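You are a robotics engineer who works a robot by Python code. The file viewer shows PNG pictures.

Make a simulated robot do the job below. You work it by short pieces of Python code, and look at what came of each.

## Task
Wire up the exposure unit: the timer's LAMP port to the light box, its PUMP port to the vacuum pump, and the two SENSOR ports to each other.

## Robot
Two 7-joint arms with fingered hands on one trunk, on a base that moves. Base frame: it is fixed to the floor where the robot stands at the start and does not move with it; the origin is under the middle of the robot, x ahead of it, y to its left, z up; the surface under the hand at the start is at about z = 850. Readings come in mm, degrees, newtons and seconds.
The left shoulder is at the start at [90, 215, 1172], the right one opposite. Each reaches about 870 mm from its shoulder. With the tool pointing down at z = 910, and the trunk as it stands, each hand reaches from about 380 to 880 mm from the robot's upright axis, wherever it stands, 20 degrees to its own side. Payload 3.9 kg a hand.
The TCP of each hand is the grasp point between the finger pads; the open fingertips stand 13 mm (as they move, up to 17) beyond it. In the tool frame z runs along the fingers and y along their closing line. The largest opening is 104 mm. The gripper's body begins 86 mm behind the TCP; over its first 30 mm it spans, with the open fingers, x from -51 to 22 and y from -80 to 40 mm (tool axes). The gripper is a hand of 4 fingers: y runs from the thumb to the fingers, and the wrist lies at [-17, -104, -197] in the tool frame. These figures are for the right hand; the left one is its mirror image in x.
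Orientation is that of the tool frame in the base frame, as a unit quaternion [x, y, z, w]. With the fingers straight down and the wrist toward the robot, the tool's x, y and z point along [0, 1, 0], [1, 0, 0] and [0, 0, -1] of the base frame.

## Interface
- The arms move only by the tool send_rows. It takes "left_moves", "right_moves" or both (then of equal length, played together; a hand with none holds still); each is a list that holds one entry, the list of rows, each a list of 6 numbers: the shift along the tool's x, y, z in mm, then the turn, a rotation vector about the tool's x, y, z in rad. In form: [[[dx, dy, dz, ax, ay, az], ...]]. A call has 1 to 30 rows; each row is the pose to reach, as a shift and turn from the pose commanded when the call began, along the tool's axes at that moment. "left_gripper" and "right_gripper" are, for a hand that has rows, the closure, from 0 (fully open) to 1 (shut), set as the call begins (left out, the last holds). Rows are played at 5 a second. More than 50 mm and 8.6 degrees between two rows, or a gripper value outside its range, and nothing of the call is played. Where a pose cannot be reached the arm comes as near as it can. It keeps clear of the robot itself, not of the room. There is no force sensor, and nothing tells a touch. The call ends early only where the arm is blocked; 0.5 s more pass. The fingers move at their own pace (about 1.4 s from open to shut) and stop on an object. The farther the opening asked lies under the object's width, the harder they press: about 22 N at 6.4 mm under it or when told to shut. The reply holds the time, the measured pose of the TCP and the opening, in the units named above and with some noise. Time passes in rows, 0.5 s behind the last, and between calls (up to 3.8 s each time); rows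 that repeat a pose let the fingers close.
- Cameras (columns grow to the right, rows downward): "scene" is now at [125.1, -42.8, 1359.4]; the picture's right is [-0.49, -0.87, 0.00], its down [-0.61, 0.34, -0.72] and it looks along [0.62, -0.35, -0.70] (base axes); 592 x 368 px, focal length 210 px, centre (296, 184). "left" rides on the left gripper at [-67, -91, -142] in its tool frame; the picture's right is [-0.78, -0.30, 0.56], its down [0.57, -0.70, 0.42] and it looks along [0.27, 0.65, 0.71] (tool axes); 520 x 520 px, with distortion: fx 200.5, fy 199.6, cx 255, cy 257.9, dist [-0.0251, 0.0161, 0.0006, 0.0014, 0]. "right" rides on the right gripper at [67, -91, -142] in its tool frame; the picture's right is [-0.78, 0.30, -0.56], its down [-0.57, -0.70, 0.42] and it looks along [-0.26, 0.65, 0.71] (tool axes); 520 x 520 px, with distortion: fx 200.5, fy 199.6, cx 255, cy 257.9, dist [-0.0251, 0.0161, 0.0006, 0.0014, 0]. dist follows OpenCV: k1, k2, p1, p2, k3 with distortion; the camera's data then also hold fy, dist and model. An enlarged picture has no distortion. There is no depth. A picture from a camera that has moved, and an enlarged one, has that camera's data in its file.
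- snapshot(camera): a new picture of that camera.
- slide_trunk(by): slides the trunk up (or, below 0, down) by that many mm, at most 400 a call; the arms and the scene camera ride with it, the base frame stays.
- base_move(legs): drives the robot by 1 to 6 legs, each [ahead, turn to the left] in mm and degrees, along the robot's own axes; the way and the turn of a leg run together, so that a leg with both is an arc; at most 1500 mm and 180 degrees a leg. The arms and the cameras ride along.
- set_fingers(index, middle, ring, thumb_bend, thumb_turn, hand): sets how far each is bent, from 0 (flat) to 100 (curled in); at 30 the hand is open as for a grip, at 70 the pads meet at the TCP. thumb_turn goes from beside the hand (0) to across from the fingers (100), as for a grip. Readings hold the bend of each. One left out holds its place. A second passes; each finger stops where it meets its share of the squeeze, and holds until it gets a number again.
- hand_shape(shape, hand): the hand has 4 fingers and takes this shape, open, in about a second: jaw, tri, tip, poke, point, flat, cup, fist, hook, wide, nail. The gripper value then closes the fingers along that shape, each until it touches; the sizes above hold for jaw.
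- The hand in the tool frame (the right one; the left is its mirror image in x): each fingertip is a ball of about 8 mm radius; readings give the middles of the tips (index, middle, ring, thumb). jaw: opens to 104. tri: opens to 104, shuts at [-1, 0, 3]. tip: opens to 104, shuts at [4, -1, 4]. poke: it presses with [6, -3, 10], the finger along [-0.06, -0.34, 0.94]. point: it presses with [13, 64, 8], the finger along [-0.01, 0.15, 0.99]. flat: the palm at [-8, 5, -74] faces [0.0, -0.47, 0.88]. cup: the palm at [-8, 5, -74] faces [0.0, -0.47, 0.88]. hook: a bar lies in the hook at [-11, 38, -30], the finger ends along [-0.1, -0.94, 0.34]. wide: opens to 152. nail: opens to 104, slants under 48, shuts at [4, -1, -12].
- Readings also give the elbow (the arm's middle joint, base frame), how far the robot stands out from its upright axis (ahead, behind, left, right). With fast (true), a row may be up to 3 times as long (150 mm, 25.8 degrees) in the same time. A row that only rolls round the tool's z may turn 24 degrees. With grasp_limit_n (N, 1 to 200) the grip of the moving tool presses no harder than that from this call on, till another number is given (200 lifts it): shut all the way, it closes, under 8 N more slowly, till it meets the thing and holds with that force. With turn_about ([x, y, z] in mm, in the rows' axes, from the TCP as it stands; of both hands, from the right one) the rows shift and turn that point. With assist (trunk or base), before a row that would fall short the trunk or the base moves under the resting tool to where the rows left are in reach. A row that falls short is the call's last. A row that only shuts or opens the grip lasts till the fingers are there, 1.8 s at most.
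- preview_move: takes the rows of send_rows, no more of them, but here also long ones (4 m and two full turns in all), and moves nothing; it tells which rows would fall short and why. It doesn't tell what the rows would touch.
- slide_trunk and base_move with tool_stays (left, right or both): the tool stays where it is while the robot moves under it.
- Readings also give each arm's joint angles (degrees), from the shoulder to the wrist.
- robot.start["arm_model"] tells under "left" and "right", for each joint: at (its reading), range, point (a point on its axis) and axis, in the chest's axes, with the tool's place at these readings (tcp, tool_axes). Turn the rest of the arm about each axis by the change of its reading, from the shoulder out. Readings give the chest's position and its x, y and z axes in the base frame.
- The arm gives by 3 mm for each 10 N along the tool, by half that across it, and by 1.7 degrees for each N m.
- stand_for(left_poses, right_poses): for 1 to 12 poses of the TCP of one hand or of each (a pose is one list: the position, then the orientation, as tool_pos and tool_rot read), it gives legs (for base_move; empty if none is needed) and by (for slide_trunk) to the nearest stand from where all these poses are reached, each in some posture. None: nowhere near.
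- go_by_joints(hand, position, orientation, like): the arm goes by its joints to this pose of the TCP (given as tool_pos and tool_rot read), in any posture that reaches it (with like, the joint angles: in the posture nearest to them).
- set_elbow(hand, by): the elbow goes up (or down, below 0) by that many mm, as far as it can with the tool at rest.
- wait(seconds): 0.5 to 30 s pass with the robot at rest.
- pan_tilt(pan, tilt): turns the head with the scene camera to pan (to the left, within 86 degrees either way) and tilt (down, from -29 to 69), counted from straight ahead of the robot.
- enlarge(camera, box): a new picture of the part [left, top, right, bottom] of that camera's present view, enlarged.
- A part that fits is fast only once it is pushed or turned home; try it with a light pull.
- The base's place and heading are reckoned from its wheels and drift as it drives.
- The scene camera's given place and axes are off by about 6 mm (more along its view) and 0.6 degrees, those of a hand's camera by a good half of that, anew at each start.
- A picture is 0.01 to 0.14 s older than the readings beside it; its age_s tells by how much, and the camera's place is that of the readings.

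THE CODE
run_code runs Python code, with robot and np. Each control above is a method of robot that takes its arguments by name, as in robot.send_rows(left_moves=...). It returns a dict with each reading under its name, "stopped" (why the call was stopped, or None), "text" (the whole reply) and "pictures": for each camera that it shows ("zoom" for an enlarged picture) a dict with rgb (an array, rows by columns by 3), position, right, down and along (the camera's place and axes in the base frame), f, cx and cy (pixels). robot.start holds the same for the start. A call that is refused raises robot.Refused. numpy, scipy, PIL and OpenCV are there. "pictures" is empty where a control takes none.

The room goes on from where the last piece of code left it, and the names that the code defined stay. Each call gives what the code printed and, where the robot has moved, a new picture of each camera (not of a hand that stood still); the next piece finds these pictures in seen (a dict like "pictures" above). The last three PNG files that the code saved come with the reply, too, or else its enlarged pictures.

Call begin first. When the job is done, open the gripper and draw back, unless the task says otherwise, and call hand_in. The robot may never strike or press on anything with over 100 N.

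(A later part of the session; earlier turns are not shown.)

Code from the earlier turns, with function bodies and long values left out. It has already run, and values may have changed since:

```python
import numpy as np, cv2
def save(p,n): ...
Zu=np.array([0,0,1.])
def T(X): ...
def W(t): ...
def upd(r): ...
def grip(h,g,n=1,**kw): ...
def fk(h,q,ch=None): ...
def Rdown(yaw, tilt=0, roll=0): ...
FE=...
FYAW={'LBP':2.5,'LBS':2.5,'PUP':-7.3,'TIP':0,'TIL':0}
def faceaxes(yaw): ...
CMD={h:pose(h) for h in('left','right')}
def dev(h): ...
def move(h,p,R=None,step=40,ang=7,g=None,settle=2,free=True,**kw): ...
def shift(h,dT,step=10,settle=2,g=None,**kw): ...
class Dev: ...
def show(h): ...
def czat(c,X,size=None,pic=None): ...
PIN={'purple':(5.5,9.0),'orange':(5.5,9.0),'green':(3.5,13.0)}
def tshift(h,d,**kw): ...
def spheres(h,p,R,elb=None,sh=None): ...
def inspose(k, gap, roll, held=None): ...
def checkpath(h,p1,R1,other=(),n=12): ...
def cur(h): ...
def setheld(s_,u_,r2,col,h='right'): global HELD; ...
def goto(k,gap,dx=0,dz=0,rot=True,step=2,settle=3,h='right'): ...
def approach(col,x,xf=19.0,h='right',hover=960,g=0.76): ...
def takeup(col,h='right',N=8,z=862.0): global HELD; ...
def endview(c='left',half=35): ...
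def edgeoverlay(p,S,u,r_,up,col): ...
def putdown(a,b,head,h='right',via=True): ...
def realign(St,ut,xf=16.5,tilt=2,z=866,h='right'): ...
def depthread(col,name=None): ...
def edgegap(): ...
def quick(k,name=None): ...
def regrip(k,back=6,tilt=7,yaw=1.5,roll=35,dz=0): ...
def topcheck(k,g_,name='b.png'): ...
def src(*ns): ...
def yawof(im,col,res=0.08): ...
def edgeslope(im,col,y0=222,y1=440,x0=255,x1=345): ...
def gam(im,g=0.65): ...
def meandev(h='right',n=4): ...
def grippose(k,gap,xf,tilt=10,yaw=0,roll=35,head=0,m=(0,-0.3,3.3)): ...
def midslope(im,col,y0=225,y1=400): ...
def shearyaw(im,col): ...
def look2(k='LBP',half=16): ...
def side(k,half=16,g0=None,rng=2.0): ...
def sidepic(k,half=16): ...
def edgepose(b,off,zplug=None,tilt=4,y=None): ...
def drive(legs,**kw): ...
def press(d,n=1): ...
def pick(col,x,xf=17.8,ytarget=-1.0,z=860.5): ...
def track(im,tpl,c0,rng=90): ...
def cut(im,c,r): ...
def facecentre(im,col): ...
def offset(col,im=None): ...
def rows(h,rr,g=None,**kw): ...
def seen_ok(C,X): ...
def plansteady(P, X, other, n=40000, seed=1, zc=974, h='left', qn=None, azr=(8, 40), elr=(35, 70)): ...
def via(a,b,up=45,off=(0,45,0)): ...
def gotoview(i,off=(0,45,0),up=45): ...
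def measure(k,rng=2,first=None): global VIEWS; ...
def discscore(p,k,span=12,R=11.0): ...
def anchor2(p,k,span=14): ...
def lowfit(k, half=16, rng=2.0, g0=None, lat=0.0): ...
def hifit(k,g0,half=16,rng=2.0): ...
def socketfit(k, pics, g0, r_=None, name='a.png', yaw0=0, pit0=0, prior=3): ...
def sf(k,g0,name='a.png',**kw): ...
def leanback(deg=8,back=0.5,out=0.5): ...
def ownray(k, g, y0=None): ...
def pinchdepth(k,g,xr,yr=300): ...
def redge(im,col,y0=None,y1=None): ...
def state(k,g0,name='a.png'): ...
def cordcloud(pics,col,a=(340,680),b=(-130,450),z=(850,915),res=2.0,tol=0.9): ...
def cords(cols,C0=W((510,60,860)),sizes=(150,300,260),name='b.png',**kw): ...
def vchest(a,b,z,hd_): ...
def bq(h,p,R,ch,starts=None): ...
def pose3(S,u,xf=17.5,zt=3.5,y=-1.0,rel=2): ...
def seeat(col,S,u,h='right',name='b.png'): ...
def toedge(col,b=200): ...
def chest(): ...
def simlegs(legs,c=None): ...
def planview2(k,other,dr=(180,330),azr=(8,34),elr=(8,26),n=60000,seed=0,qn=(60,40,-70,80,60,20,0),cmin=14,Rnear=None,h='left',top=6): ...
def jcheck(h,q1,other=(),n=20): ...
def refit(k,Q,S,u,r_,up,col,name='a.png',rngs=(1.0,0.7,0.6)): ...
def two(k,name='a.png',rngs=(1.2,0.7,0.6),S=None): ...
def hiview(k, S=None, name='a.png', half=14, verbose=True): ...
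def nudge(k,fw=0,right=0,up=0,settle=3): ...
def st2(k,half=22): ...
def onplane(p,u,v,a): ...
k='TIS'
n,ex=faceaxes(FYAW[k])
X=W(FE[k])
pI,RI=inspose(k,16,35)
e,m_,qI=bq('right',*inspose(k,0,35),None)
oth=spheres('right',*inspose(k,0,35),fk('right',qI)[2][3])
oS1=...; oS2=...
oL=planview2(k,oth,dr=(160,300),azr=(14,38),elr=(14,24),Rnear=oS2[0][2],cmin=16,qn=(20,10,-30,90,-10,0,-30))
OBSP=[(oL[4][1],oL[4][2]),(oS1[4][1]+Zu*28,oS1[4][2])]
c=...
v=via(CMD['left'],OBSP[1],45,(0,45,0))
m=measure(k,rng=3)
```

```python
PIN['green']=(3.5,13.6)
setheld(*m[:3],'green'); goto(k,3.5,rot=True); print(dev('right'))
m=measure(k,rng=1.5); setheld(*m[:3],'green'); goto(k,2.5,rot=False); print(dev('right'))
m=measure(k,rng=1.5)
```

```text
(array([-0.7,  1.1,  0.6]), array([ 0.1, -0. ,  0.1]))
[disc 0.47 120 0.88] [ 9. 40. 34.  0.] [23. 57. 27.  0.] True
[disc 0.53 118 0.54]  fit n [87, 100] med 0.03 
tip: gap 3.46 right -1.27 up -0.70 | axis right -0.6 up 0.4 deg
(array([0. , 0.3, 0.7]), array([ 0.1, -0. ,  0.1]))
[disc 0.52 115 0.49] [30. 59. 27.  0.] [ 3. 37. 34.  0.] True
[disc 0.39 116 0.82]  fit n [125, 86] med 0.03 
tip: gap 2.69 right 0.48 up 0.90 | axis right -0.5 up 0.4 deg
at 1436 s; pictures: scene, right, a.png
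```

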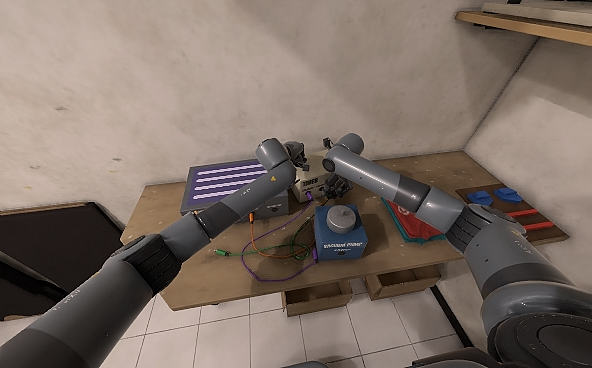

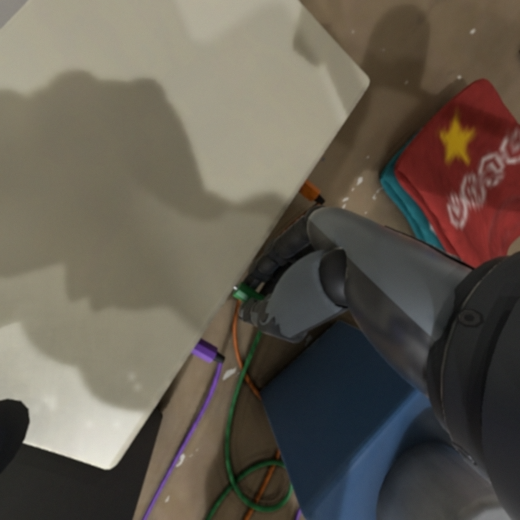

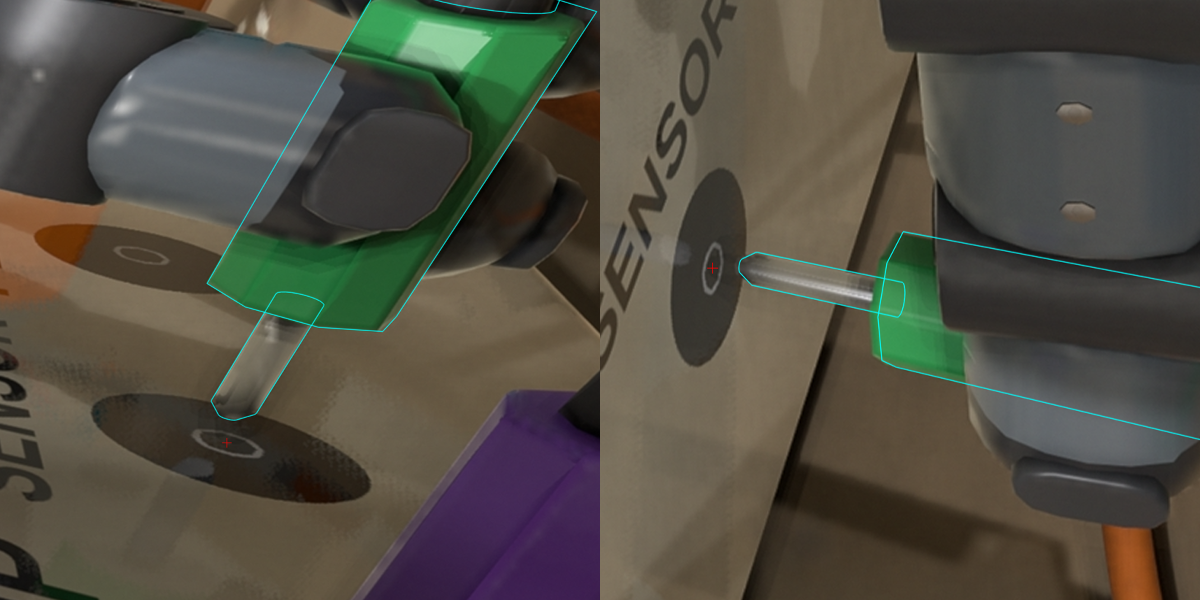

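```python
setheld(*m[:3],'green')
def steady(zs,lim=6.0):
    pl,Rl=CMD['left']
    for z in zs:
        move('left',np.r_[pl[:2],z],Rl,step=3,settle=2,free=False); d=dev('left'); print(z,d[0],'R',dev('right')[0])
        if d[0][2]>lim: break
steady((978,972,968,965,962,960,958,956,954,952,950))
goto(k,1.6,rot=False); e,im=hiview(k)
```

```text
978 [0.8 0.2 0.4] R [0.3 0.3 0.3]
972 [ 0.7 -1.   0.6] R [0.3 0.3 0.3]
968 [1.1 0.7 1.4] R [0.3 0.3 0.3]
965 [ 0.7 -1.5  0.5] R [0.3 0.3 0.3]
962 [-0.5 -1.3  1.7] R [-1.4  0.5 -0.4]
960 [-0.7 -1.4  3.5] R [-1.8  0.5 -0.2]
958 [-1.3 -0.7  3.7] R [-1.4  2.1  1.6]
dev left [-1.8 -0.8  5.5] [-0.4 -0.2 -0.2]
956 [-1.8 -0.8  5.5] R [-0.9  0.2  0.7]
dev left [-2.8 -1.1  7.8] [-0.4 -0.2 -0.1]
954 [-2.8 -1.1  7.8] R [-1.1  0.3  0.9]
[disc 0.46 114 0.66] nearest the axis: gap 2.05 right 0.36 up 0.22; ray (n,ex,z) [ 0.3  0.5 -0.8] devR [-0.9  1.5  0.5] L [-2.3 -1.4  8.1] 7.0
at 1447 s; pictures: scene, left, a.png
```

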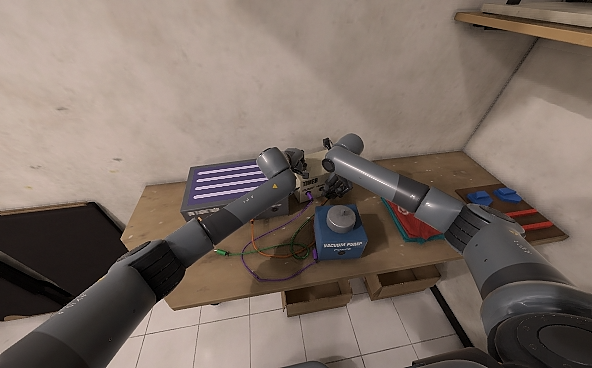

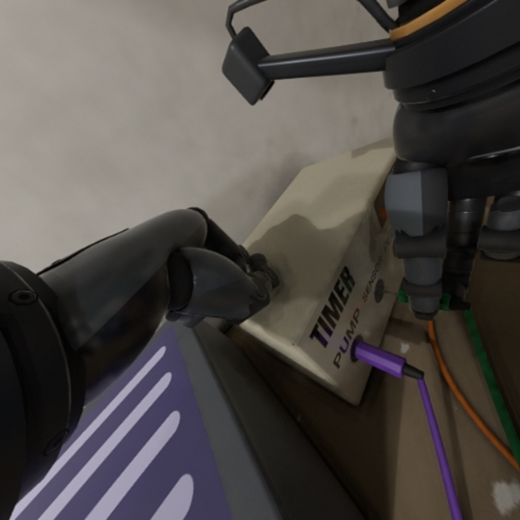

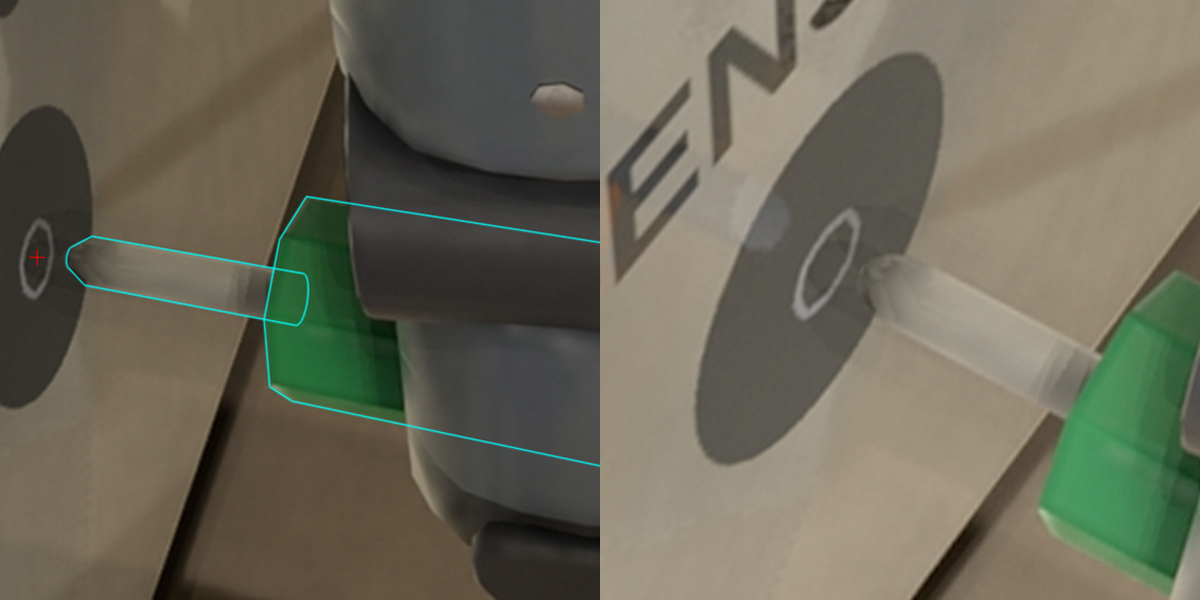

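```python
ims=[]; g=15.6
for i in range(3):
    nudge(k,1.1,-0.35 if i==0 else 0); e,im=hiview(k,S=X-n*(g-1.0),name=None); g=-e@n+13.6; ims.append(im[:,600:])
save(np.hstack(ims),'a.png')
```

```text
[disc 0.44 115 0.73] nearest the axis: gap 0.89 right 0.36 up 0.22; ray (n,ex,z) [ 0.3  0.5 -0.8] devR [-0.9 -0.5  0.7] L [-2.3 -1.4  8.2] 7.0
[disc 0.43 115 0.75] nearest the axis: gap -1.28 right -0.01 up -0.01; ray (n,ex,z) [ 0.3  0.5 -0.8] devR [0.6 1.8 0.1] L [-2.3 -1.4  8.2] 7.0
[disc 0.43 114 0.67] nearest the axis: gap -4.39 right -0.08 up -0.05; ray (n,ex,z) [ 0.3  0.5 -0.8] devR [ 0.5 -0.4 -0.2] L [-2.3 -1.4  8.2] 7.0
at 1450 s; pictures: scene, right, a.png
```

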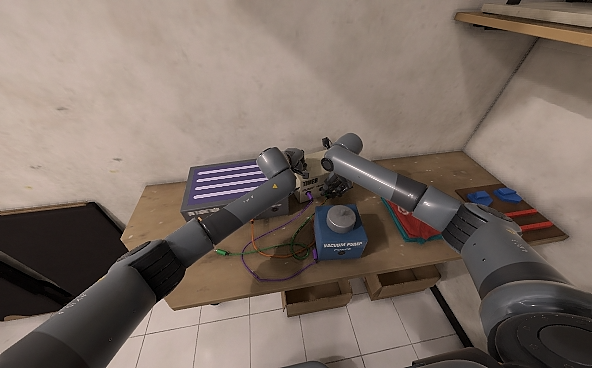

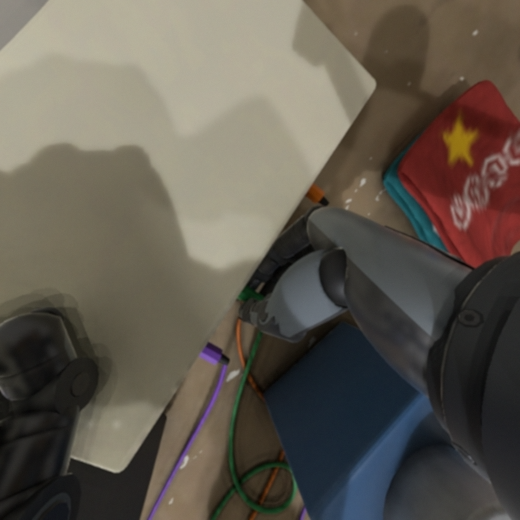

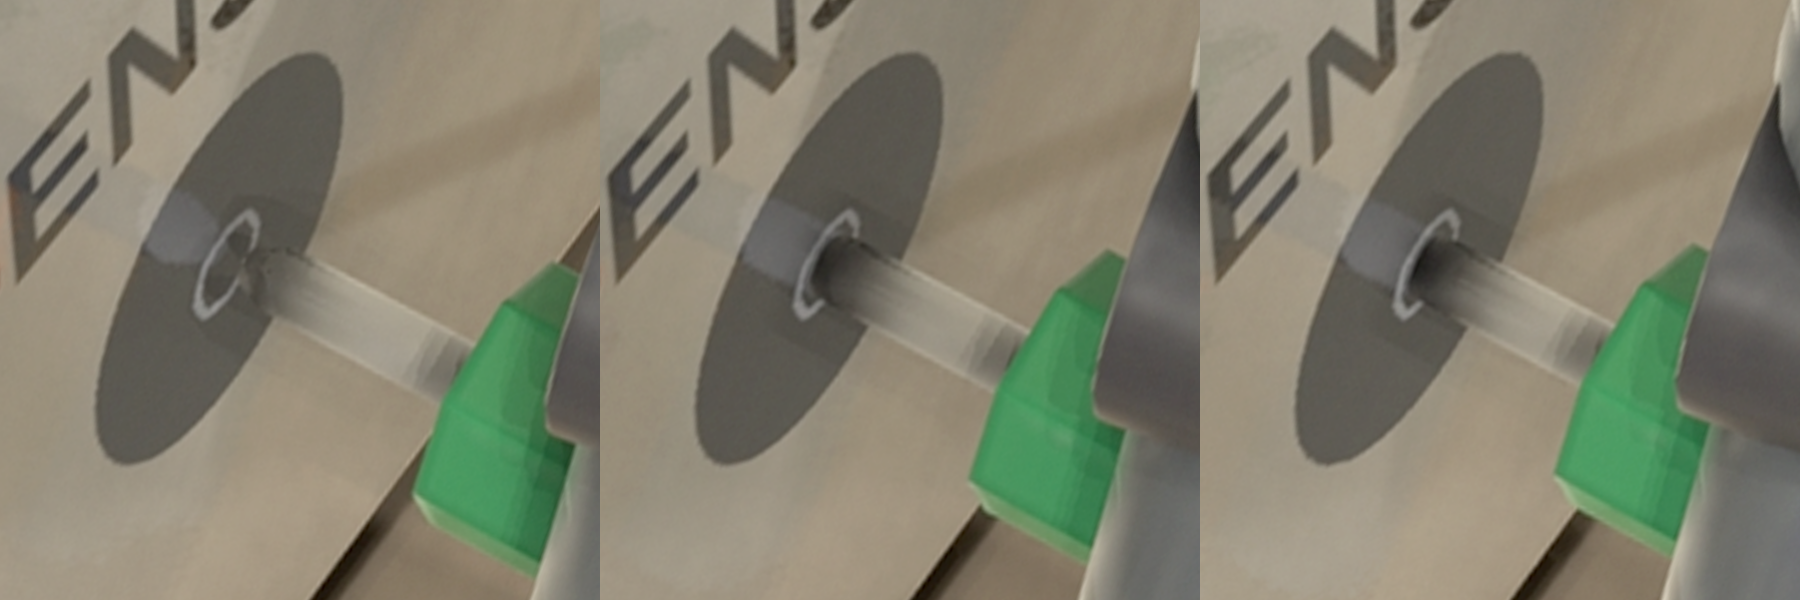

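```python
def st3(k,half=22):
    im=st2(k,half)
    for gp in range(0,15):
        x=int(300+(gp-14)/(half/300)); cv2.line(im,(x,440),(x,470 if gp%2==0 else 455),(255,255,0),1)
        if gp%2==0: cv2.putText(im,str(gp),(x-6,485),0,0.4,(255,255,0),1)
    return im[100:500]
ims=[st3(k)]
for i in range(5):
    nudge(k,1.2); ims.append(st3(k))
    if dev('right')[0][0]<-3.5: break
while len(ims)<6: ims.append(ims[-1]*0)
save(np.vstack([np.hstack(ims[:3]),np.hstack(ims[3:])]),'a.png')
```

```text
[disc 0.44 115 0.71] cam [1.1, -5.0, -5.1] devR [ 0.5 -0.4 -0.2] L [-2.3 -1.4  8.2] 7.0 yaw 0.0
[disc 0.43 115 0.67] cam [1.2, -5.1, -5.2] devR [-0.7 -0.6 -0.3] L [-2.3 -1.4  8.2] 6.9 yaw 0.4
[disc 0.43 114 0.67] cam [1.1, -5.0, -5.2] devR [-2.2  0.1  0.6] L [-2.3 -1.4  8. ] 6.9 yaw 0.8
[disc 0.42 114 0.79] cam [1.2, -5.1, -5.3] devR [-2.  -0.6 -0. ] L [-2.3 -1.4  8.2] 6.9 yaw 1.0
[disc 0.43 114 0.72] cam [1.1, -5.0, -5.1] devR [-2.6 -0.9 -0.1] L [-2.3 -1.4  8.2] 6.9 yaw 1.4
[disc 0.42 113 0.68] cam [1.1, -5.1, -5.1] devR [-2.   0.3 -1. ] L [-2.3 -1.4  8.2] 6.9 yaw 0.8
at 1454 s; pictures: scene, right, a.png
```

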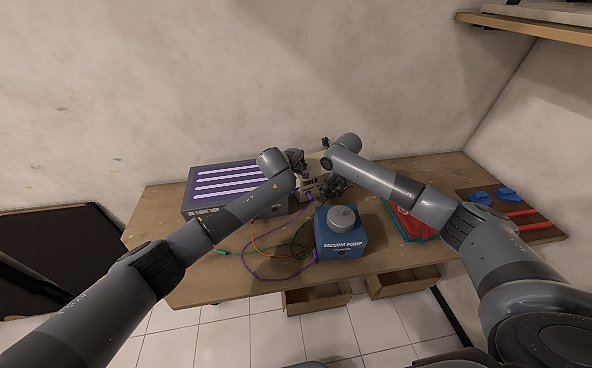

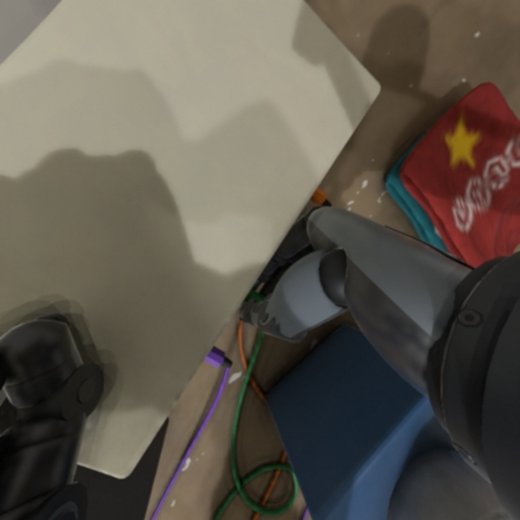

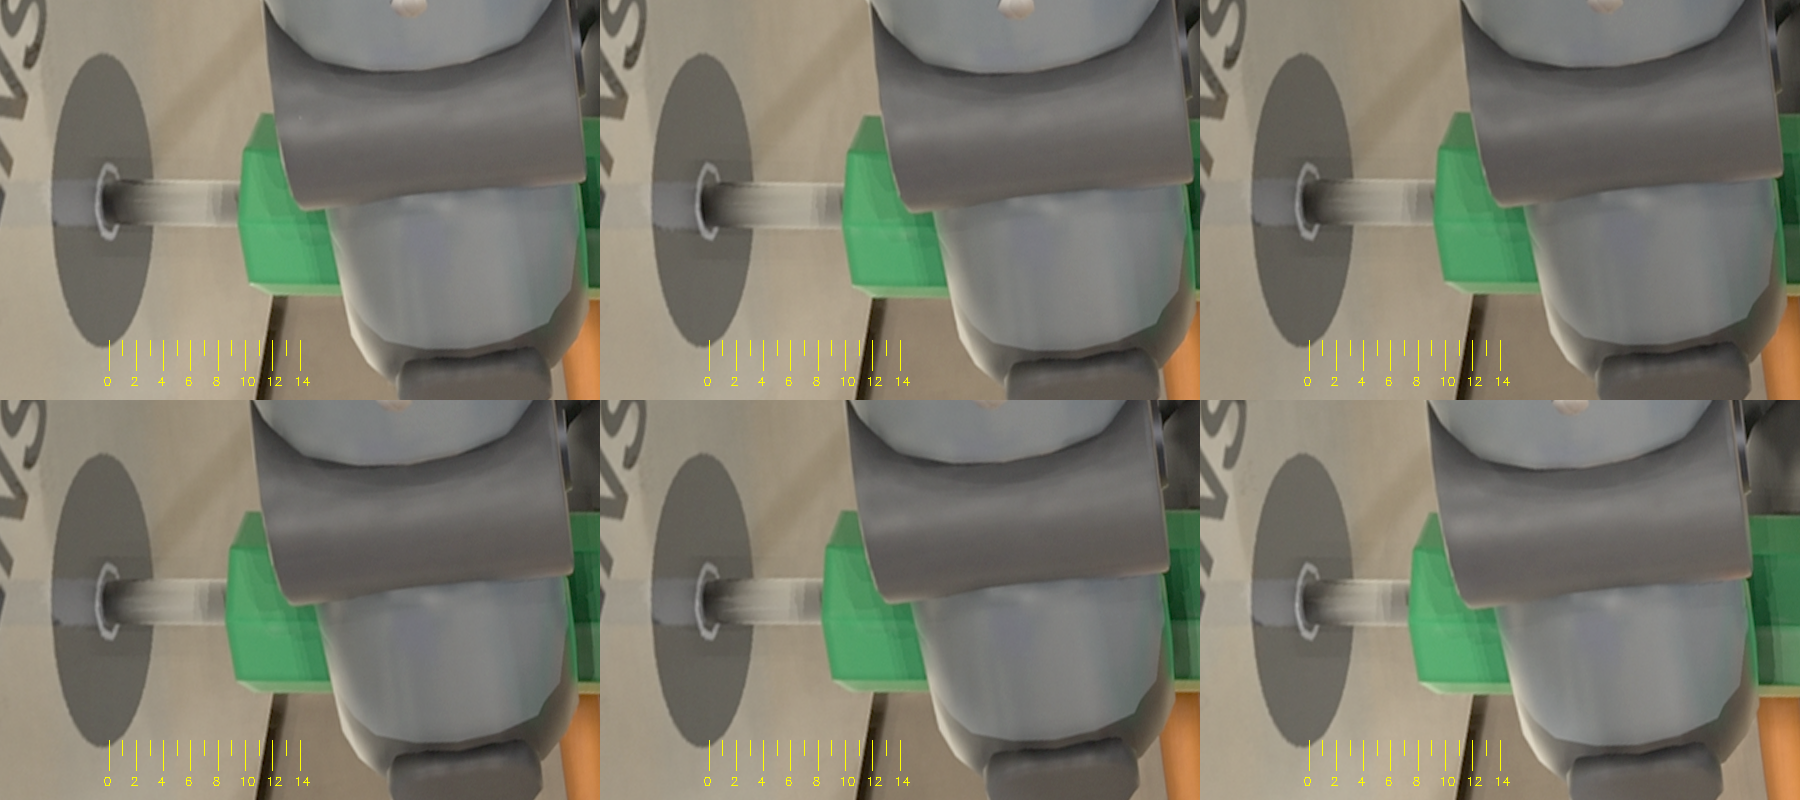

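```python
ims=[]
for i in range(3):
    nudge(k,1.2,-0.15); ims.append(st3(k))
    if dev('right')[0][0]<-5: break
save(np.hstack(ims),'a.png'); save(czat('left',X+Zu*45+ex*10,130),'b.png')
```

```text
[disc 0.40 113 0.62] cam [1.1, -5.0, -5.0] devR [-2.2  0.5  0.2] L [-2.3 -1.4  8.1] 6.9 yaw -0.6
[disc 0.39 113 0.60] cam [1.1, -5.1, -5.2] devR [-3.3 -0.5 -0.5] L [-2.6 -1.4  8.1] 6.9 yaw -1.2
dev right [-4.1 -0.8 -0.8] [ 0.  -0.1  0.2]
[disc 0.40 113 0.67] cam [1.1, -5.0, -5.2] devR [-4.1 -0.8 -0.8] L [-2.6 -1.3  8.1] 6.9 yaw -1.2
at 1457 s; pictures: scene, right, a.png, b.png
```

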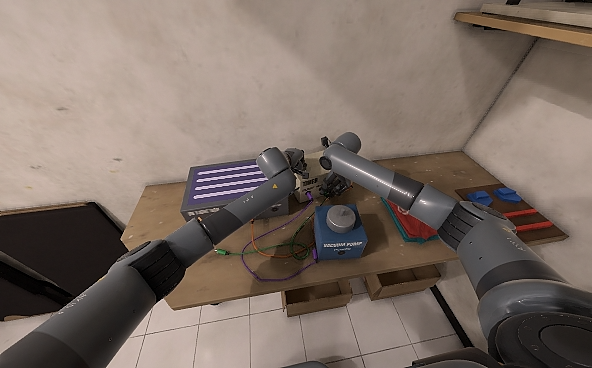

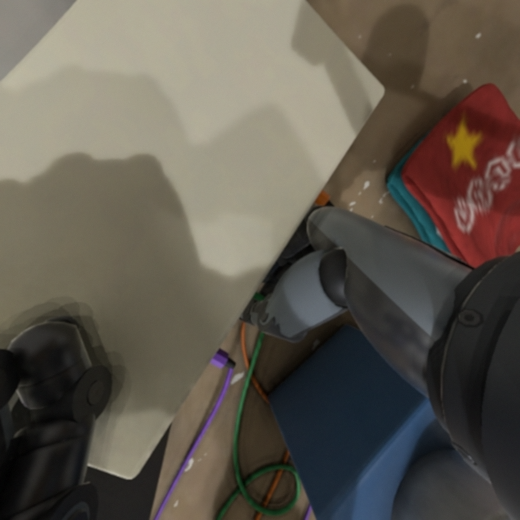

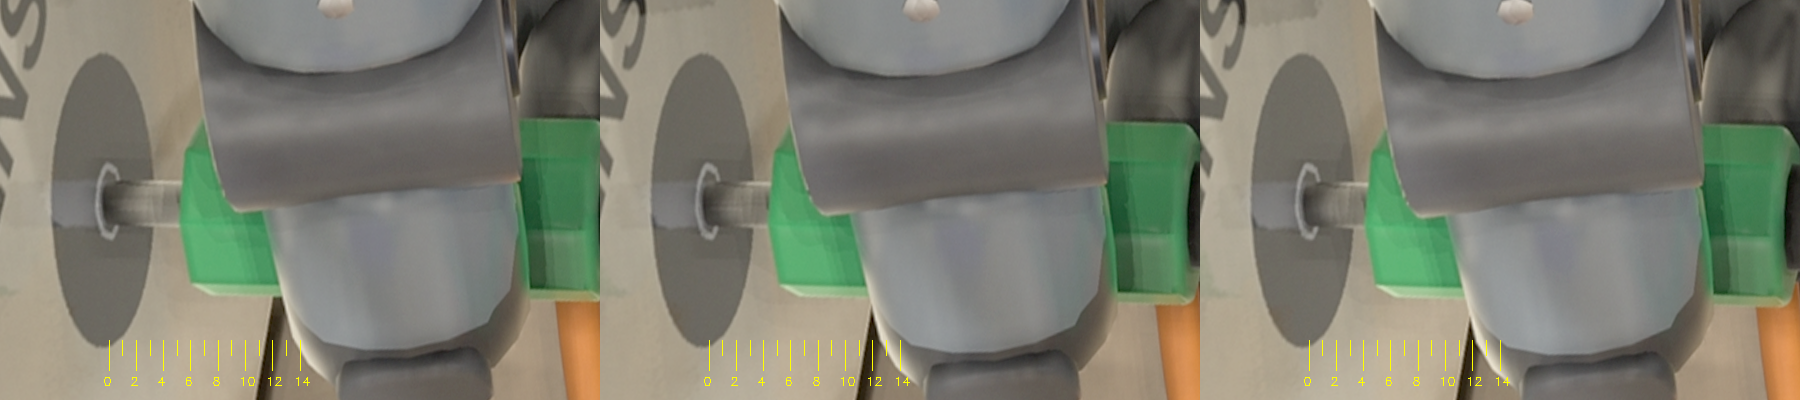

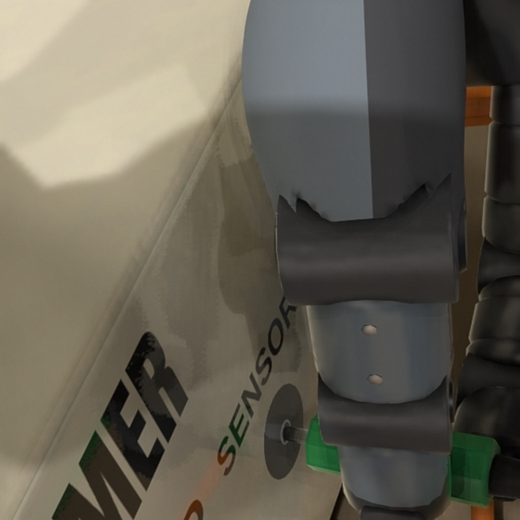

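```python
nudge(k,-4.6,0.3); ims=[st3(k)]
rows('right',[[0]*6]*3,None,grasp_limit_n=2); grip('right',0.79,n=4); ims.append(st3(k))
leanback(6.5,back=1.0,out=0.5); print(np.round(CMD['right'][1].T@n,3).tolist())
grip('right',1.0,n=6,grasp_limit_n=5); ims.append(st3(k)); save(np.hstack(ims),'a.png')
im,pc,Rt,pt=ownray(k,5.8); xr=redge(im,'green',290,370); print(xr); pinchdepth(k,5.8,xr,300)
im=im.copy(); cv2.line(im,(xr,280),(xr,400),(0,255,255),1); save(np.clip(255*(im[:600]/255.)**0.5,0,255).astype(np.uint8),'b.png')
```

```text
[disc 0.41 114 0.70] cam [1.1, -5.0, -5.2] devR [-0.4 -0.1 -0.1] L [-2.4 -1.3  8.1] 6.9 yaw -1.0
[disc 0.45 113 0.68] cam [1.2, -5.1, -5.2] devR [-1.5 -1.2 -0.3] L [-2.5 -1.4  8. ] 20.4 yaw 0.6
[0.984, 0.035, 0.177]
[disc 0.41 113 0.67] cam [1.2, -5.1, -5.3] devR [-1.3  1.2  0.2] L [-2.6 -1.3  8. ] 6.9 yaw 1.4
287
plug axis point in tool [ 1.8 -0.7  5.5] at pad middle [ 1.4 -0.1  6.4] tips [[7.9, 13.3, 4.8], [-10.4, 12.2, 3.8], [-0.9, -13.0, 3.8]]
at 1465 s; pictures: scene, right, a.png, b.png
```

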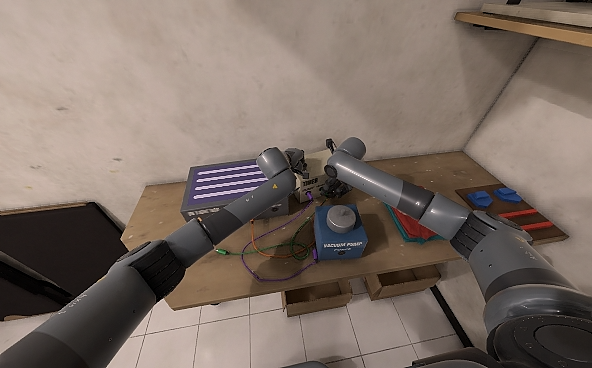

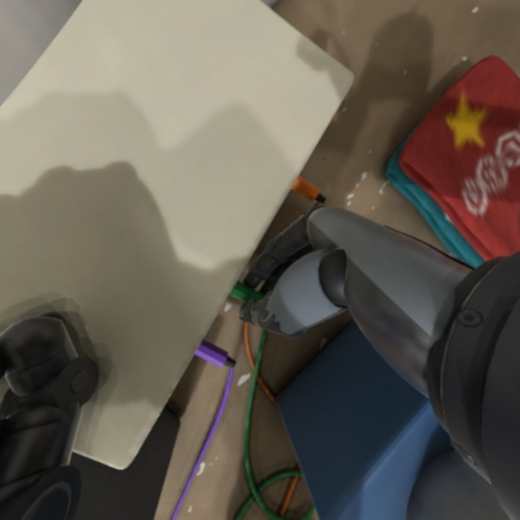

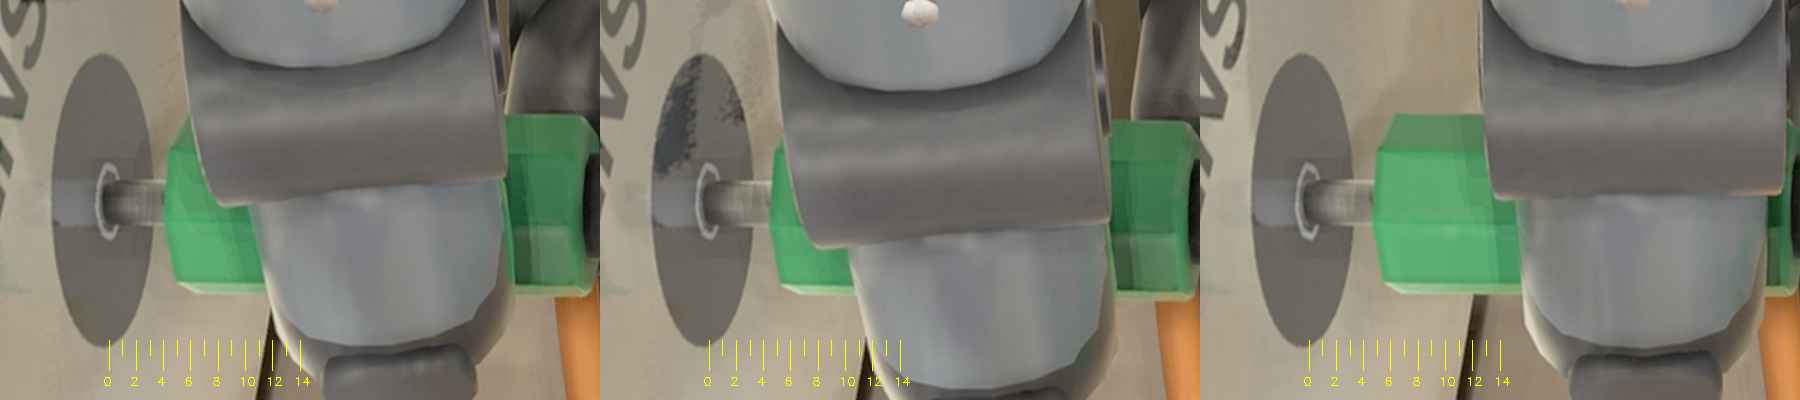

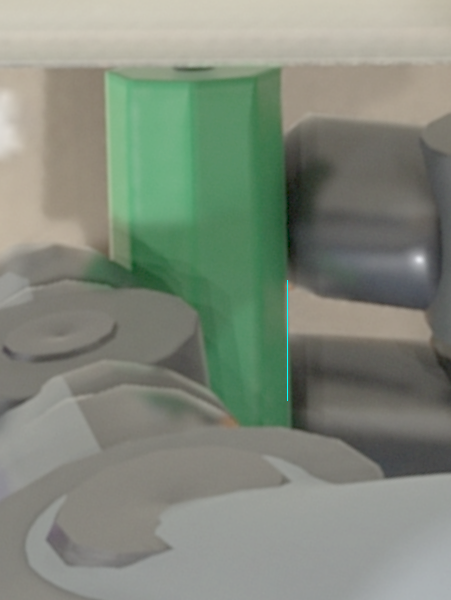

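```python
grip('right',0.79,n=3); tshift('right',(1.6,0,1.2),settle=2)
grip('right',1.0,n=6,grasp_limit_n=5); a_=st3(k)
im,pc,Rt,pt=ownray(k,6.2); xr=redge(im,'green',290,370); print(xr); pinchdepth(k,6.2,xr,300)
im=im.copy(); cv2.line(im,(xr,280),(xr,400),(0,255,255),1); save(np.hstack([a_,np.clip(255*(im[50:450]/255.)**0.5,0,255).astype(np.uint8)]),'a.png')
```

```text
[disc 0.41 114 0.79] cam [1.1, -4.9, -5.1] devR [-2.3 -1.   1.4] L [-2.6 -1.3  8. ] 6.3 yaw 2.0
274
plug axis point in tool [ 0.2 -1.6  3.2] at pad middle [-0.2 -1.1  4.1] tips [[8.1, 11.6, 4.1], [-10.9, 11.3, 3.3], [0.6, -13.6, 3.4]]
at 1470 s; pictures: scene, a.png
```

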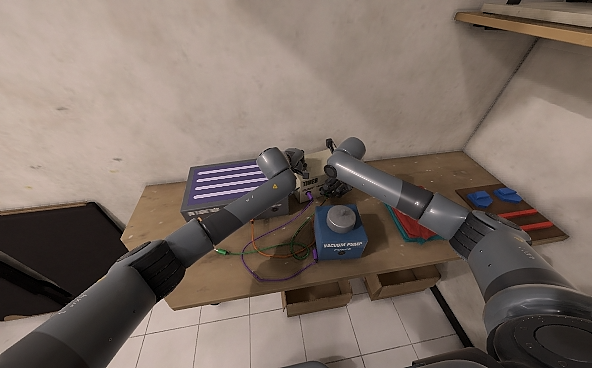

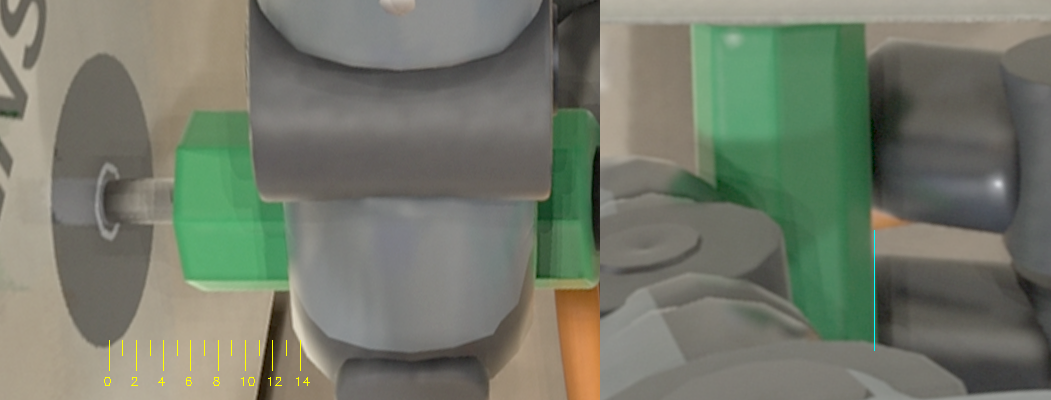

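```python
for N in (10,200): rows('right',[[0]*6]*3,None,grasp_limit_n=N)
ims=[st3(k)]
for i in range(5):
    nudge(k,1.3,-0.4 if i<2 else -0.1); ims.append(st3(k))
    if dev('right')[0][0]<-7.5: break
while len(ims)<6: ims.append(ims[-1]*0)
save(np.vstack([np.hstack(ims[:3]),np.hstack(ims[3:])]),'a.png')
```

```text
[disc 0.41 113 0.59] cam [1.1, -5.1, -5.2] devR [-2.2 -1.   1.4] L [-2.5 -1.1  8. ] 6.3 yaw 2.8
[disc 0.41 114 0.66] cam [1.1, -5.0, -5.2] devR [-3.1 -1.3  1.2] L [-2.6 -1.3  8. ] 6.4 yaw 2.6
dev right [-3.9 -0.8 -0.2] [-0.   0.  -0.2]
[disc 0.49 114 0.71] cam [0.1, -0.4, -2.0] devR [-3.9 -0.8 -0.2] L [-2.6 -1.3  8. ] 6.5 yaw 2.4
[disc 0.49 114 0.73] cam [0.1, -0.4, -2.0] devR [-3.8 -0.5  0.7] L [-2.8 -1.4  8.1] 6.4 yaw 2.4
[disc 0.49 114 0.76] cam [0.1, -0.4, -2.0] devR [-3.8 -1.  -0. ] L [-2.9 -1.4  8.1] 6.4 yaw 2.4
dev right [-4.7 -1.2 -0.3] [-0.2  0.1 -0. ]
[disc 0.42 113 0.65] cam [1.0, -4.4, -3.6] devR [-4.7 -1.2 -0.3] L [-3.  -1.5  8.1] 6.4 yaw 2.4
at 1476 s; pictures: scene, a.png
```

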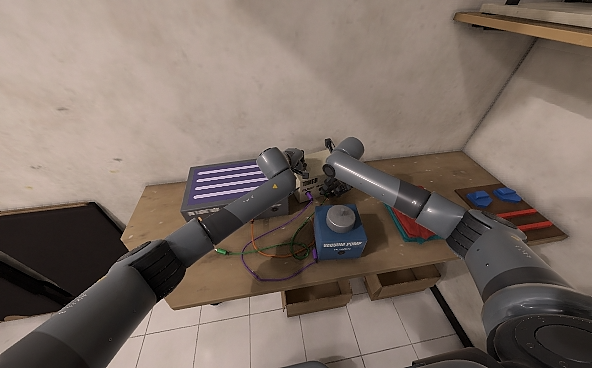

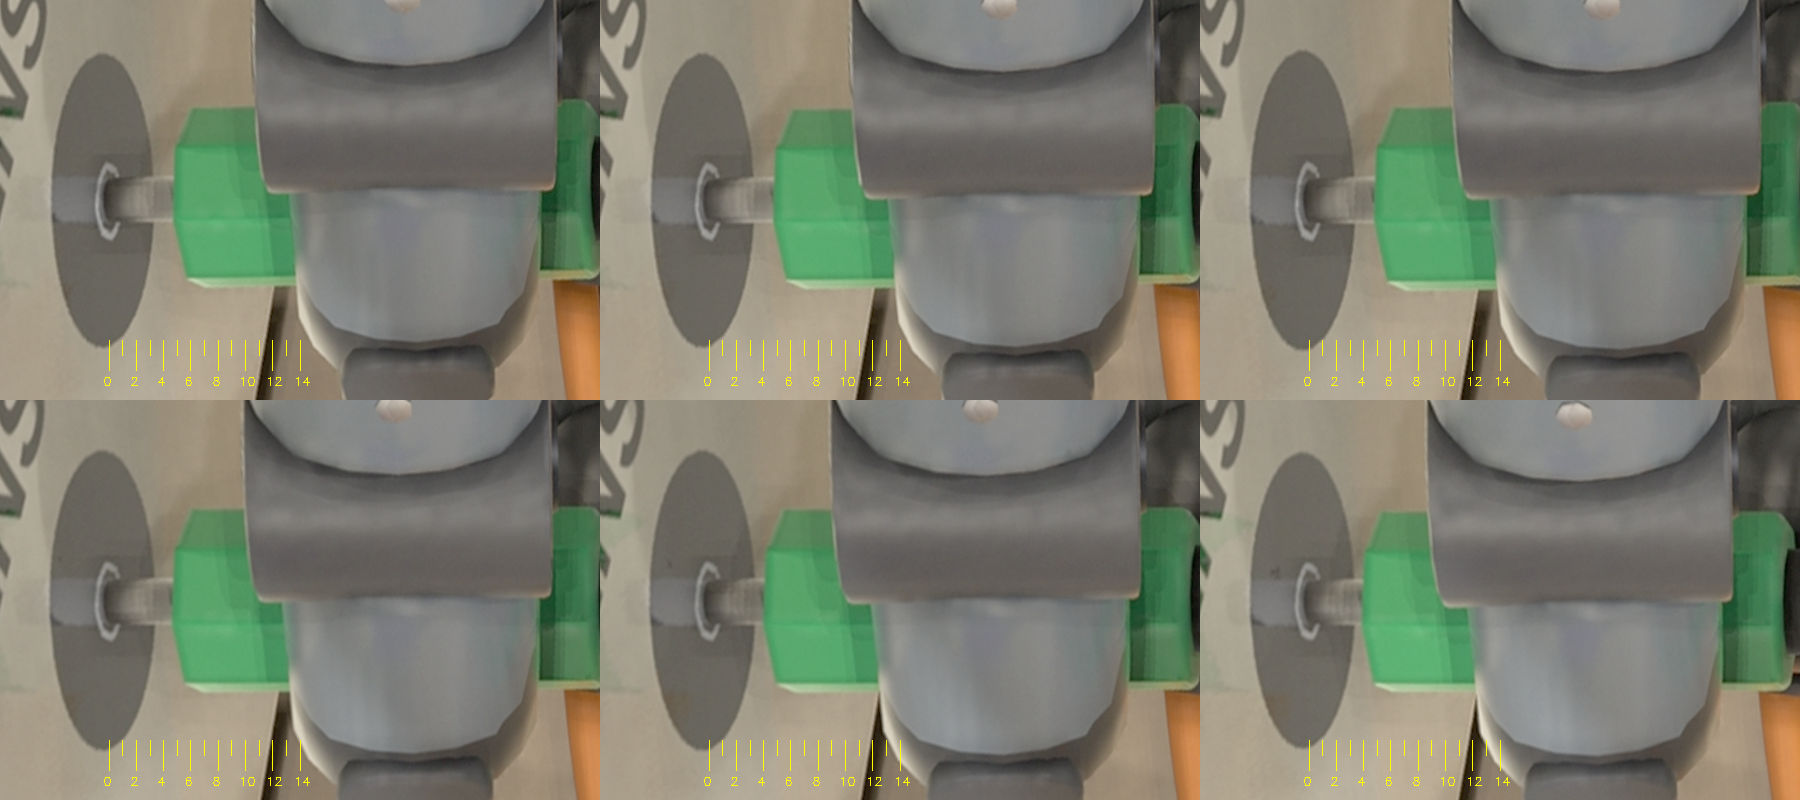

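```python
ims=[]
for i in range(3):
    nudge(k,1.3,-0.3); ims.append(st3(k))
    if dev('right')[0][0]<-7.5: break
save(np.hstack(ims),'a.png')
```

```text
dev right [-6.4 -2.   0.3] [-0.2  0.2 -0. ]
[disc 0.43 116 0.65] cam [1.0, -4.4, -3.6] devR [-6.4 -2.   0.3] L [-3.1 -1.6  8.1] 7.0 yaw 2.2
dev right [-7.1 -2.5  0.2] [-0.3  0.3  0. ]
[disc 0.42 107 0.68] cam [1.0, -4.5, -3.8] devR [-7.1 -2.5  0.2] L [-2.6 -1.1  8.7] 7.2 yaw 2.0
dev right [-7.7 -3.3 -0.2] [-0.2  0.3 -0.1]
[disc 0.32 104 0.26] cam [1.3, -5.6, -7.7] devR [-7.7 -3.3 -0.2] L [-2.9 -1.4  8.7] 7.2 yaw 2.0
at 1479 s; pictures: scene, a.png
```

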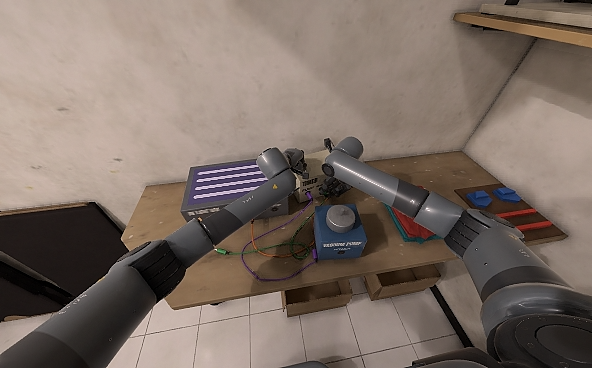

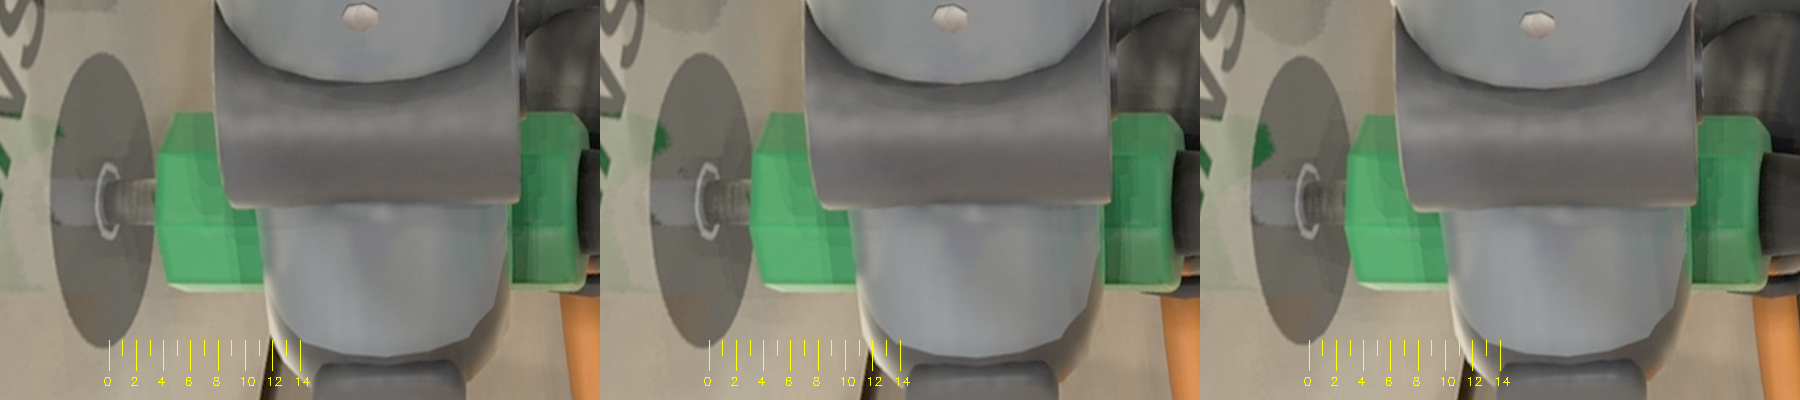

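```python
shift('left',(0,0,-2.5),step=2,settle=2,free=False) if False else move('left',CMD['left'][0]-Zu*2.5,None,step=2,settle=2,free=False)
ims=[st3(k)]
for i in range(2):
    nudge(k,1.1,-0.3); ims.append(st3(k))
    if dev('right')[0][0]<-9.5: break
save(np.hstack(ims),'a.png')
```

```text
dev left [-2.7 -0.9  9.9] [-0.4 -0.3 -0.2]
[disc 0.30 97 0.32] cam [1.3, -5.6, -7.7] devR [-7.4 -2.7 -0. ] L [-2.7 -0.9  9.9] 7.1 yaw 1.0
dev right [-5.3 -1.6 -0.2] [-0.1  0.2 -0. ]
[disc 0.36 78 0.38] cam [1.1, -4.7, -7.2] devR [-5.3 -1.6 -0.2] L [-2.3 -0.9 10.1] 7.1 yaw 0.0
dev right [-6.2 -2.1 -0.1] [-0.3  0.3  0. ]
[disc 0.35 77 0.40] cam [1.1, -4.8, -7.2] devR [-6.2 -2.1 -0.1] L [-2.3 -1.2 10.2] 7.1 yaw 0.0
at 1482 s; pictures: scene, right, a.png
```

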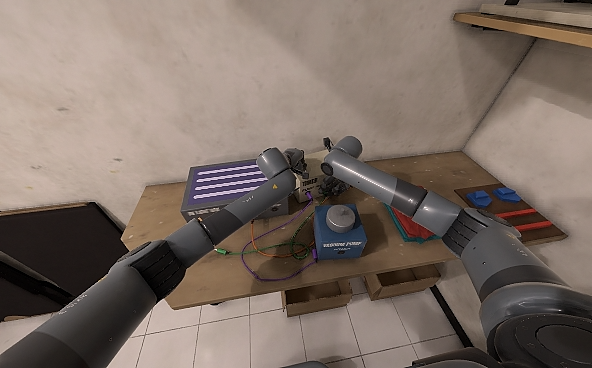

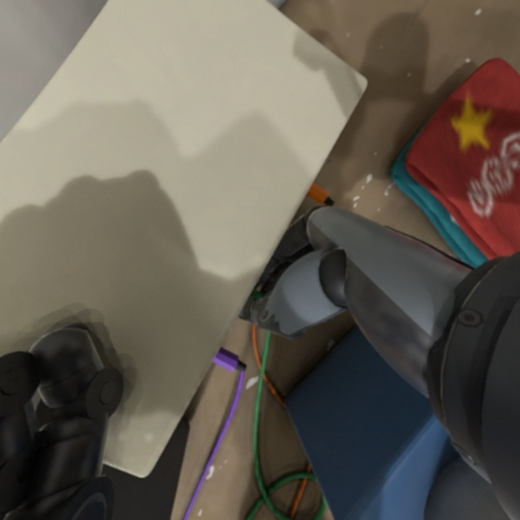

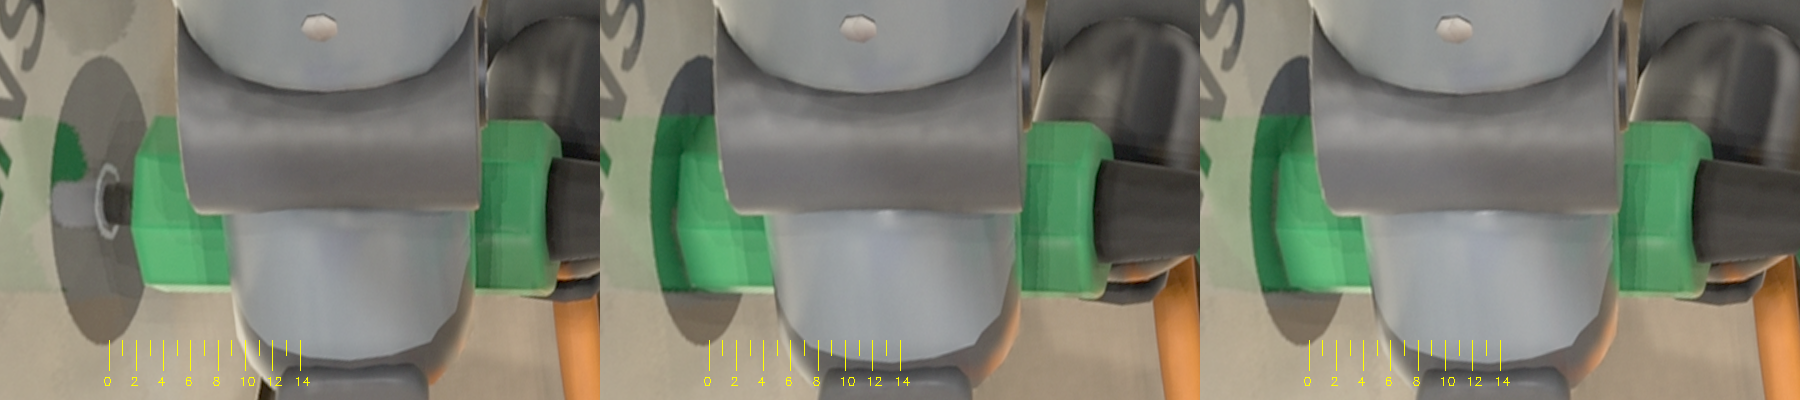

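```python
nudge(k,-7.0,1.2); ims=[st3(k)]; nudge(k,-2.5); ims.append(st3(k)); nudge(k,2.0)
grip('right',0.78,n=4); tshift('right',(-3,0,-3),settle=1); tshift('right',(-8,0,-35),step=8,settle=1)
ims.append(st3(k)); save(np.hstack(ims),'a.png')
save(czat('left',X-n*30,170),'b.png'); save(czat('scene',X-n*30,100),'c.png')
```

```text
[disc 0.38 83 0.27] cam [1.1, -4.7, -7.2] devR [0.  1.3 1.3] L [-2.  -1.1 10.2] 7.1 yaw 0.0
[disc 0.42 84 0.55] cam [0.8, -3.7, -5.9] devR [2.  2.  1.5] L [-2.  -1.1 10.2] 7.2 yaw 0.0
[disc 0.58 90 0.42] cam [0.8, -3.6, -5.9] devR [-1.8  0.6  1.1] L [-2.5 -1.2 10. ] 20.7 yaw 0.0
at 1490 s; pictures: scene, right, a.png, b.png, c.png
```

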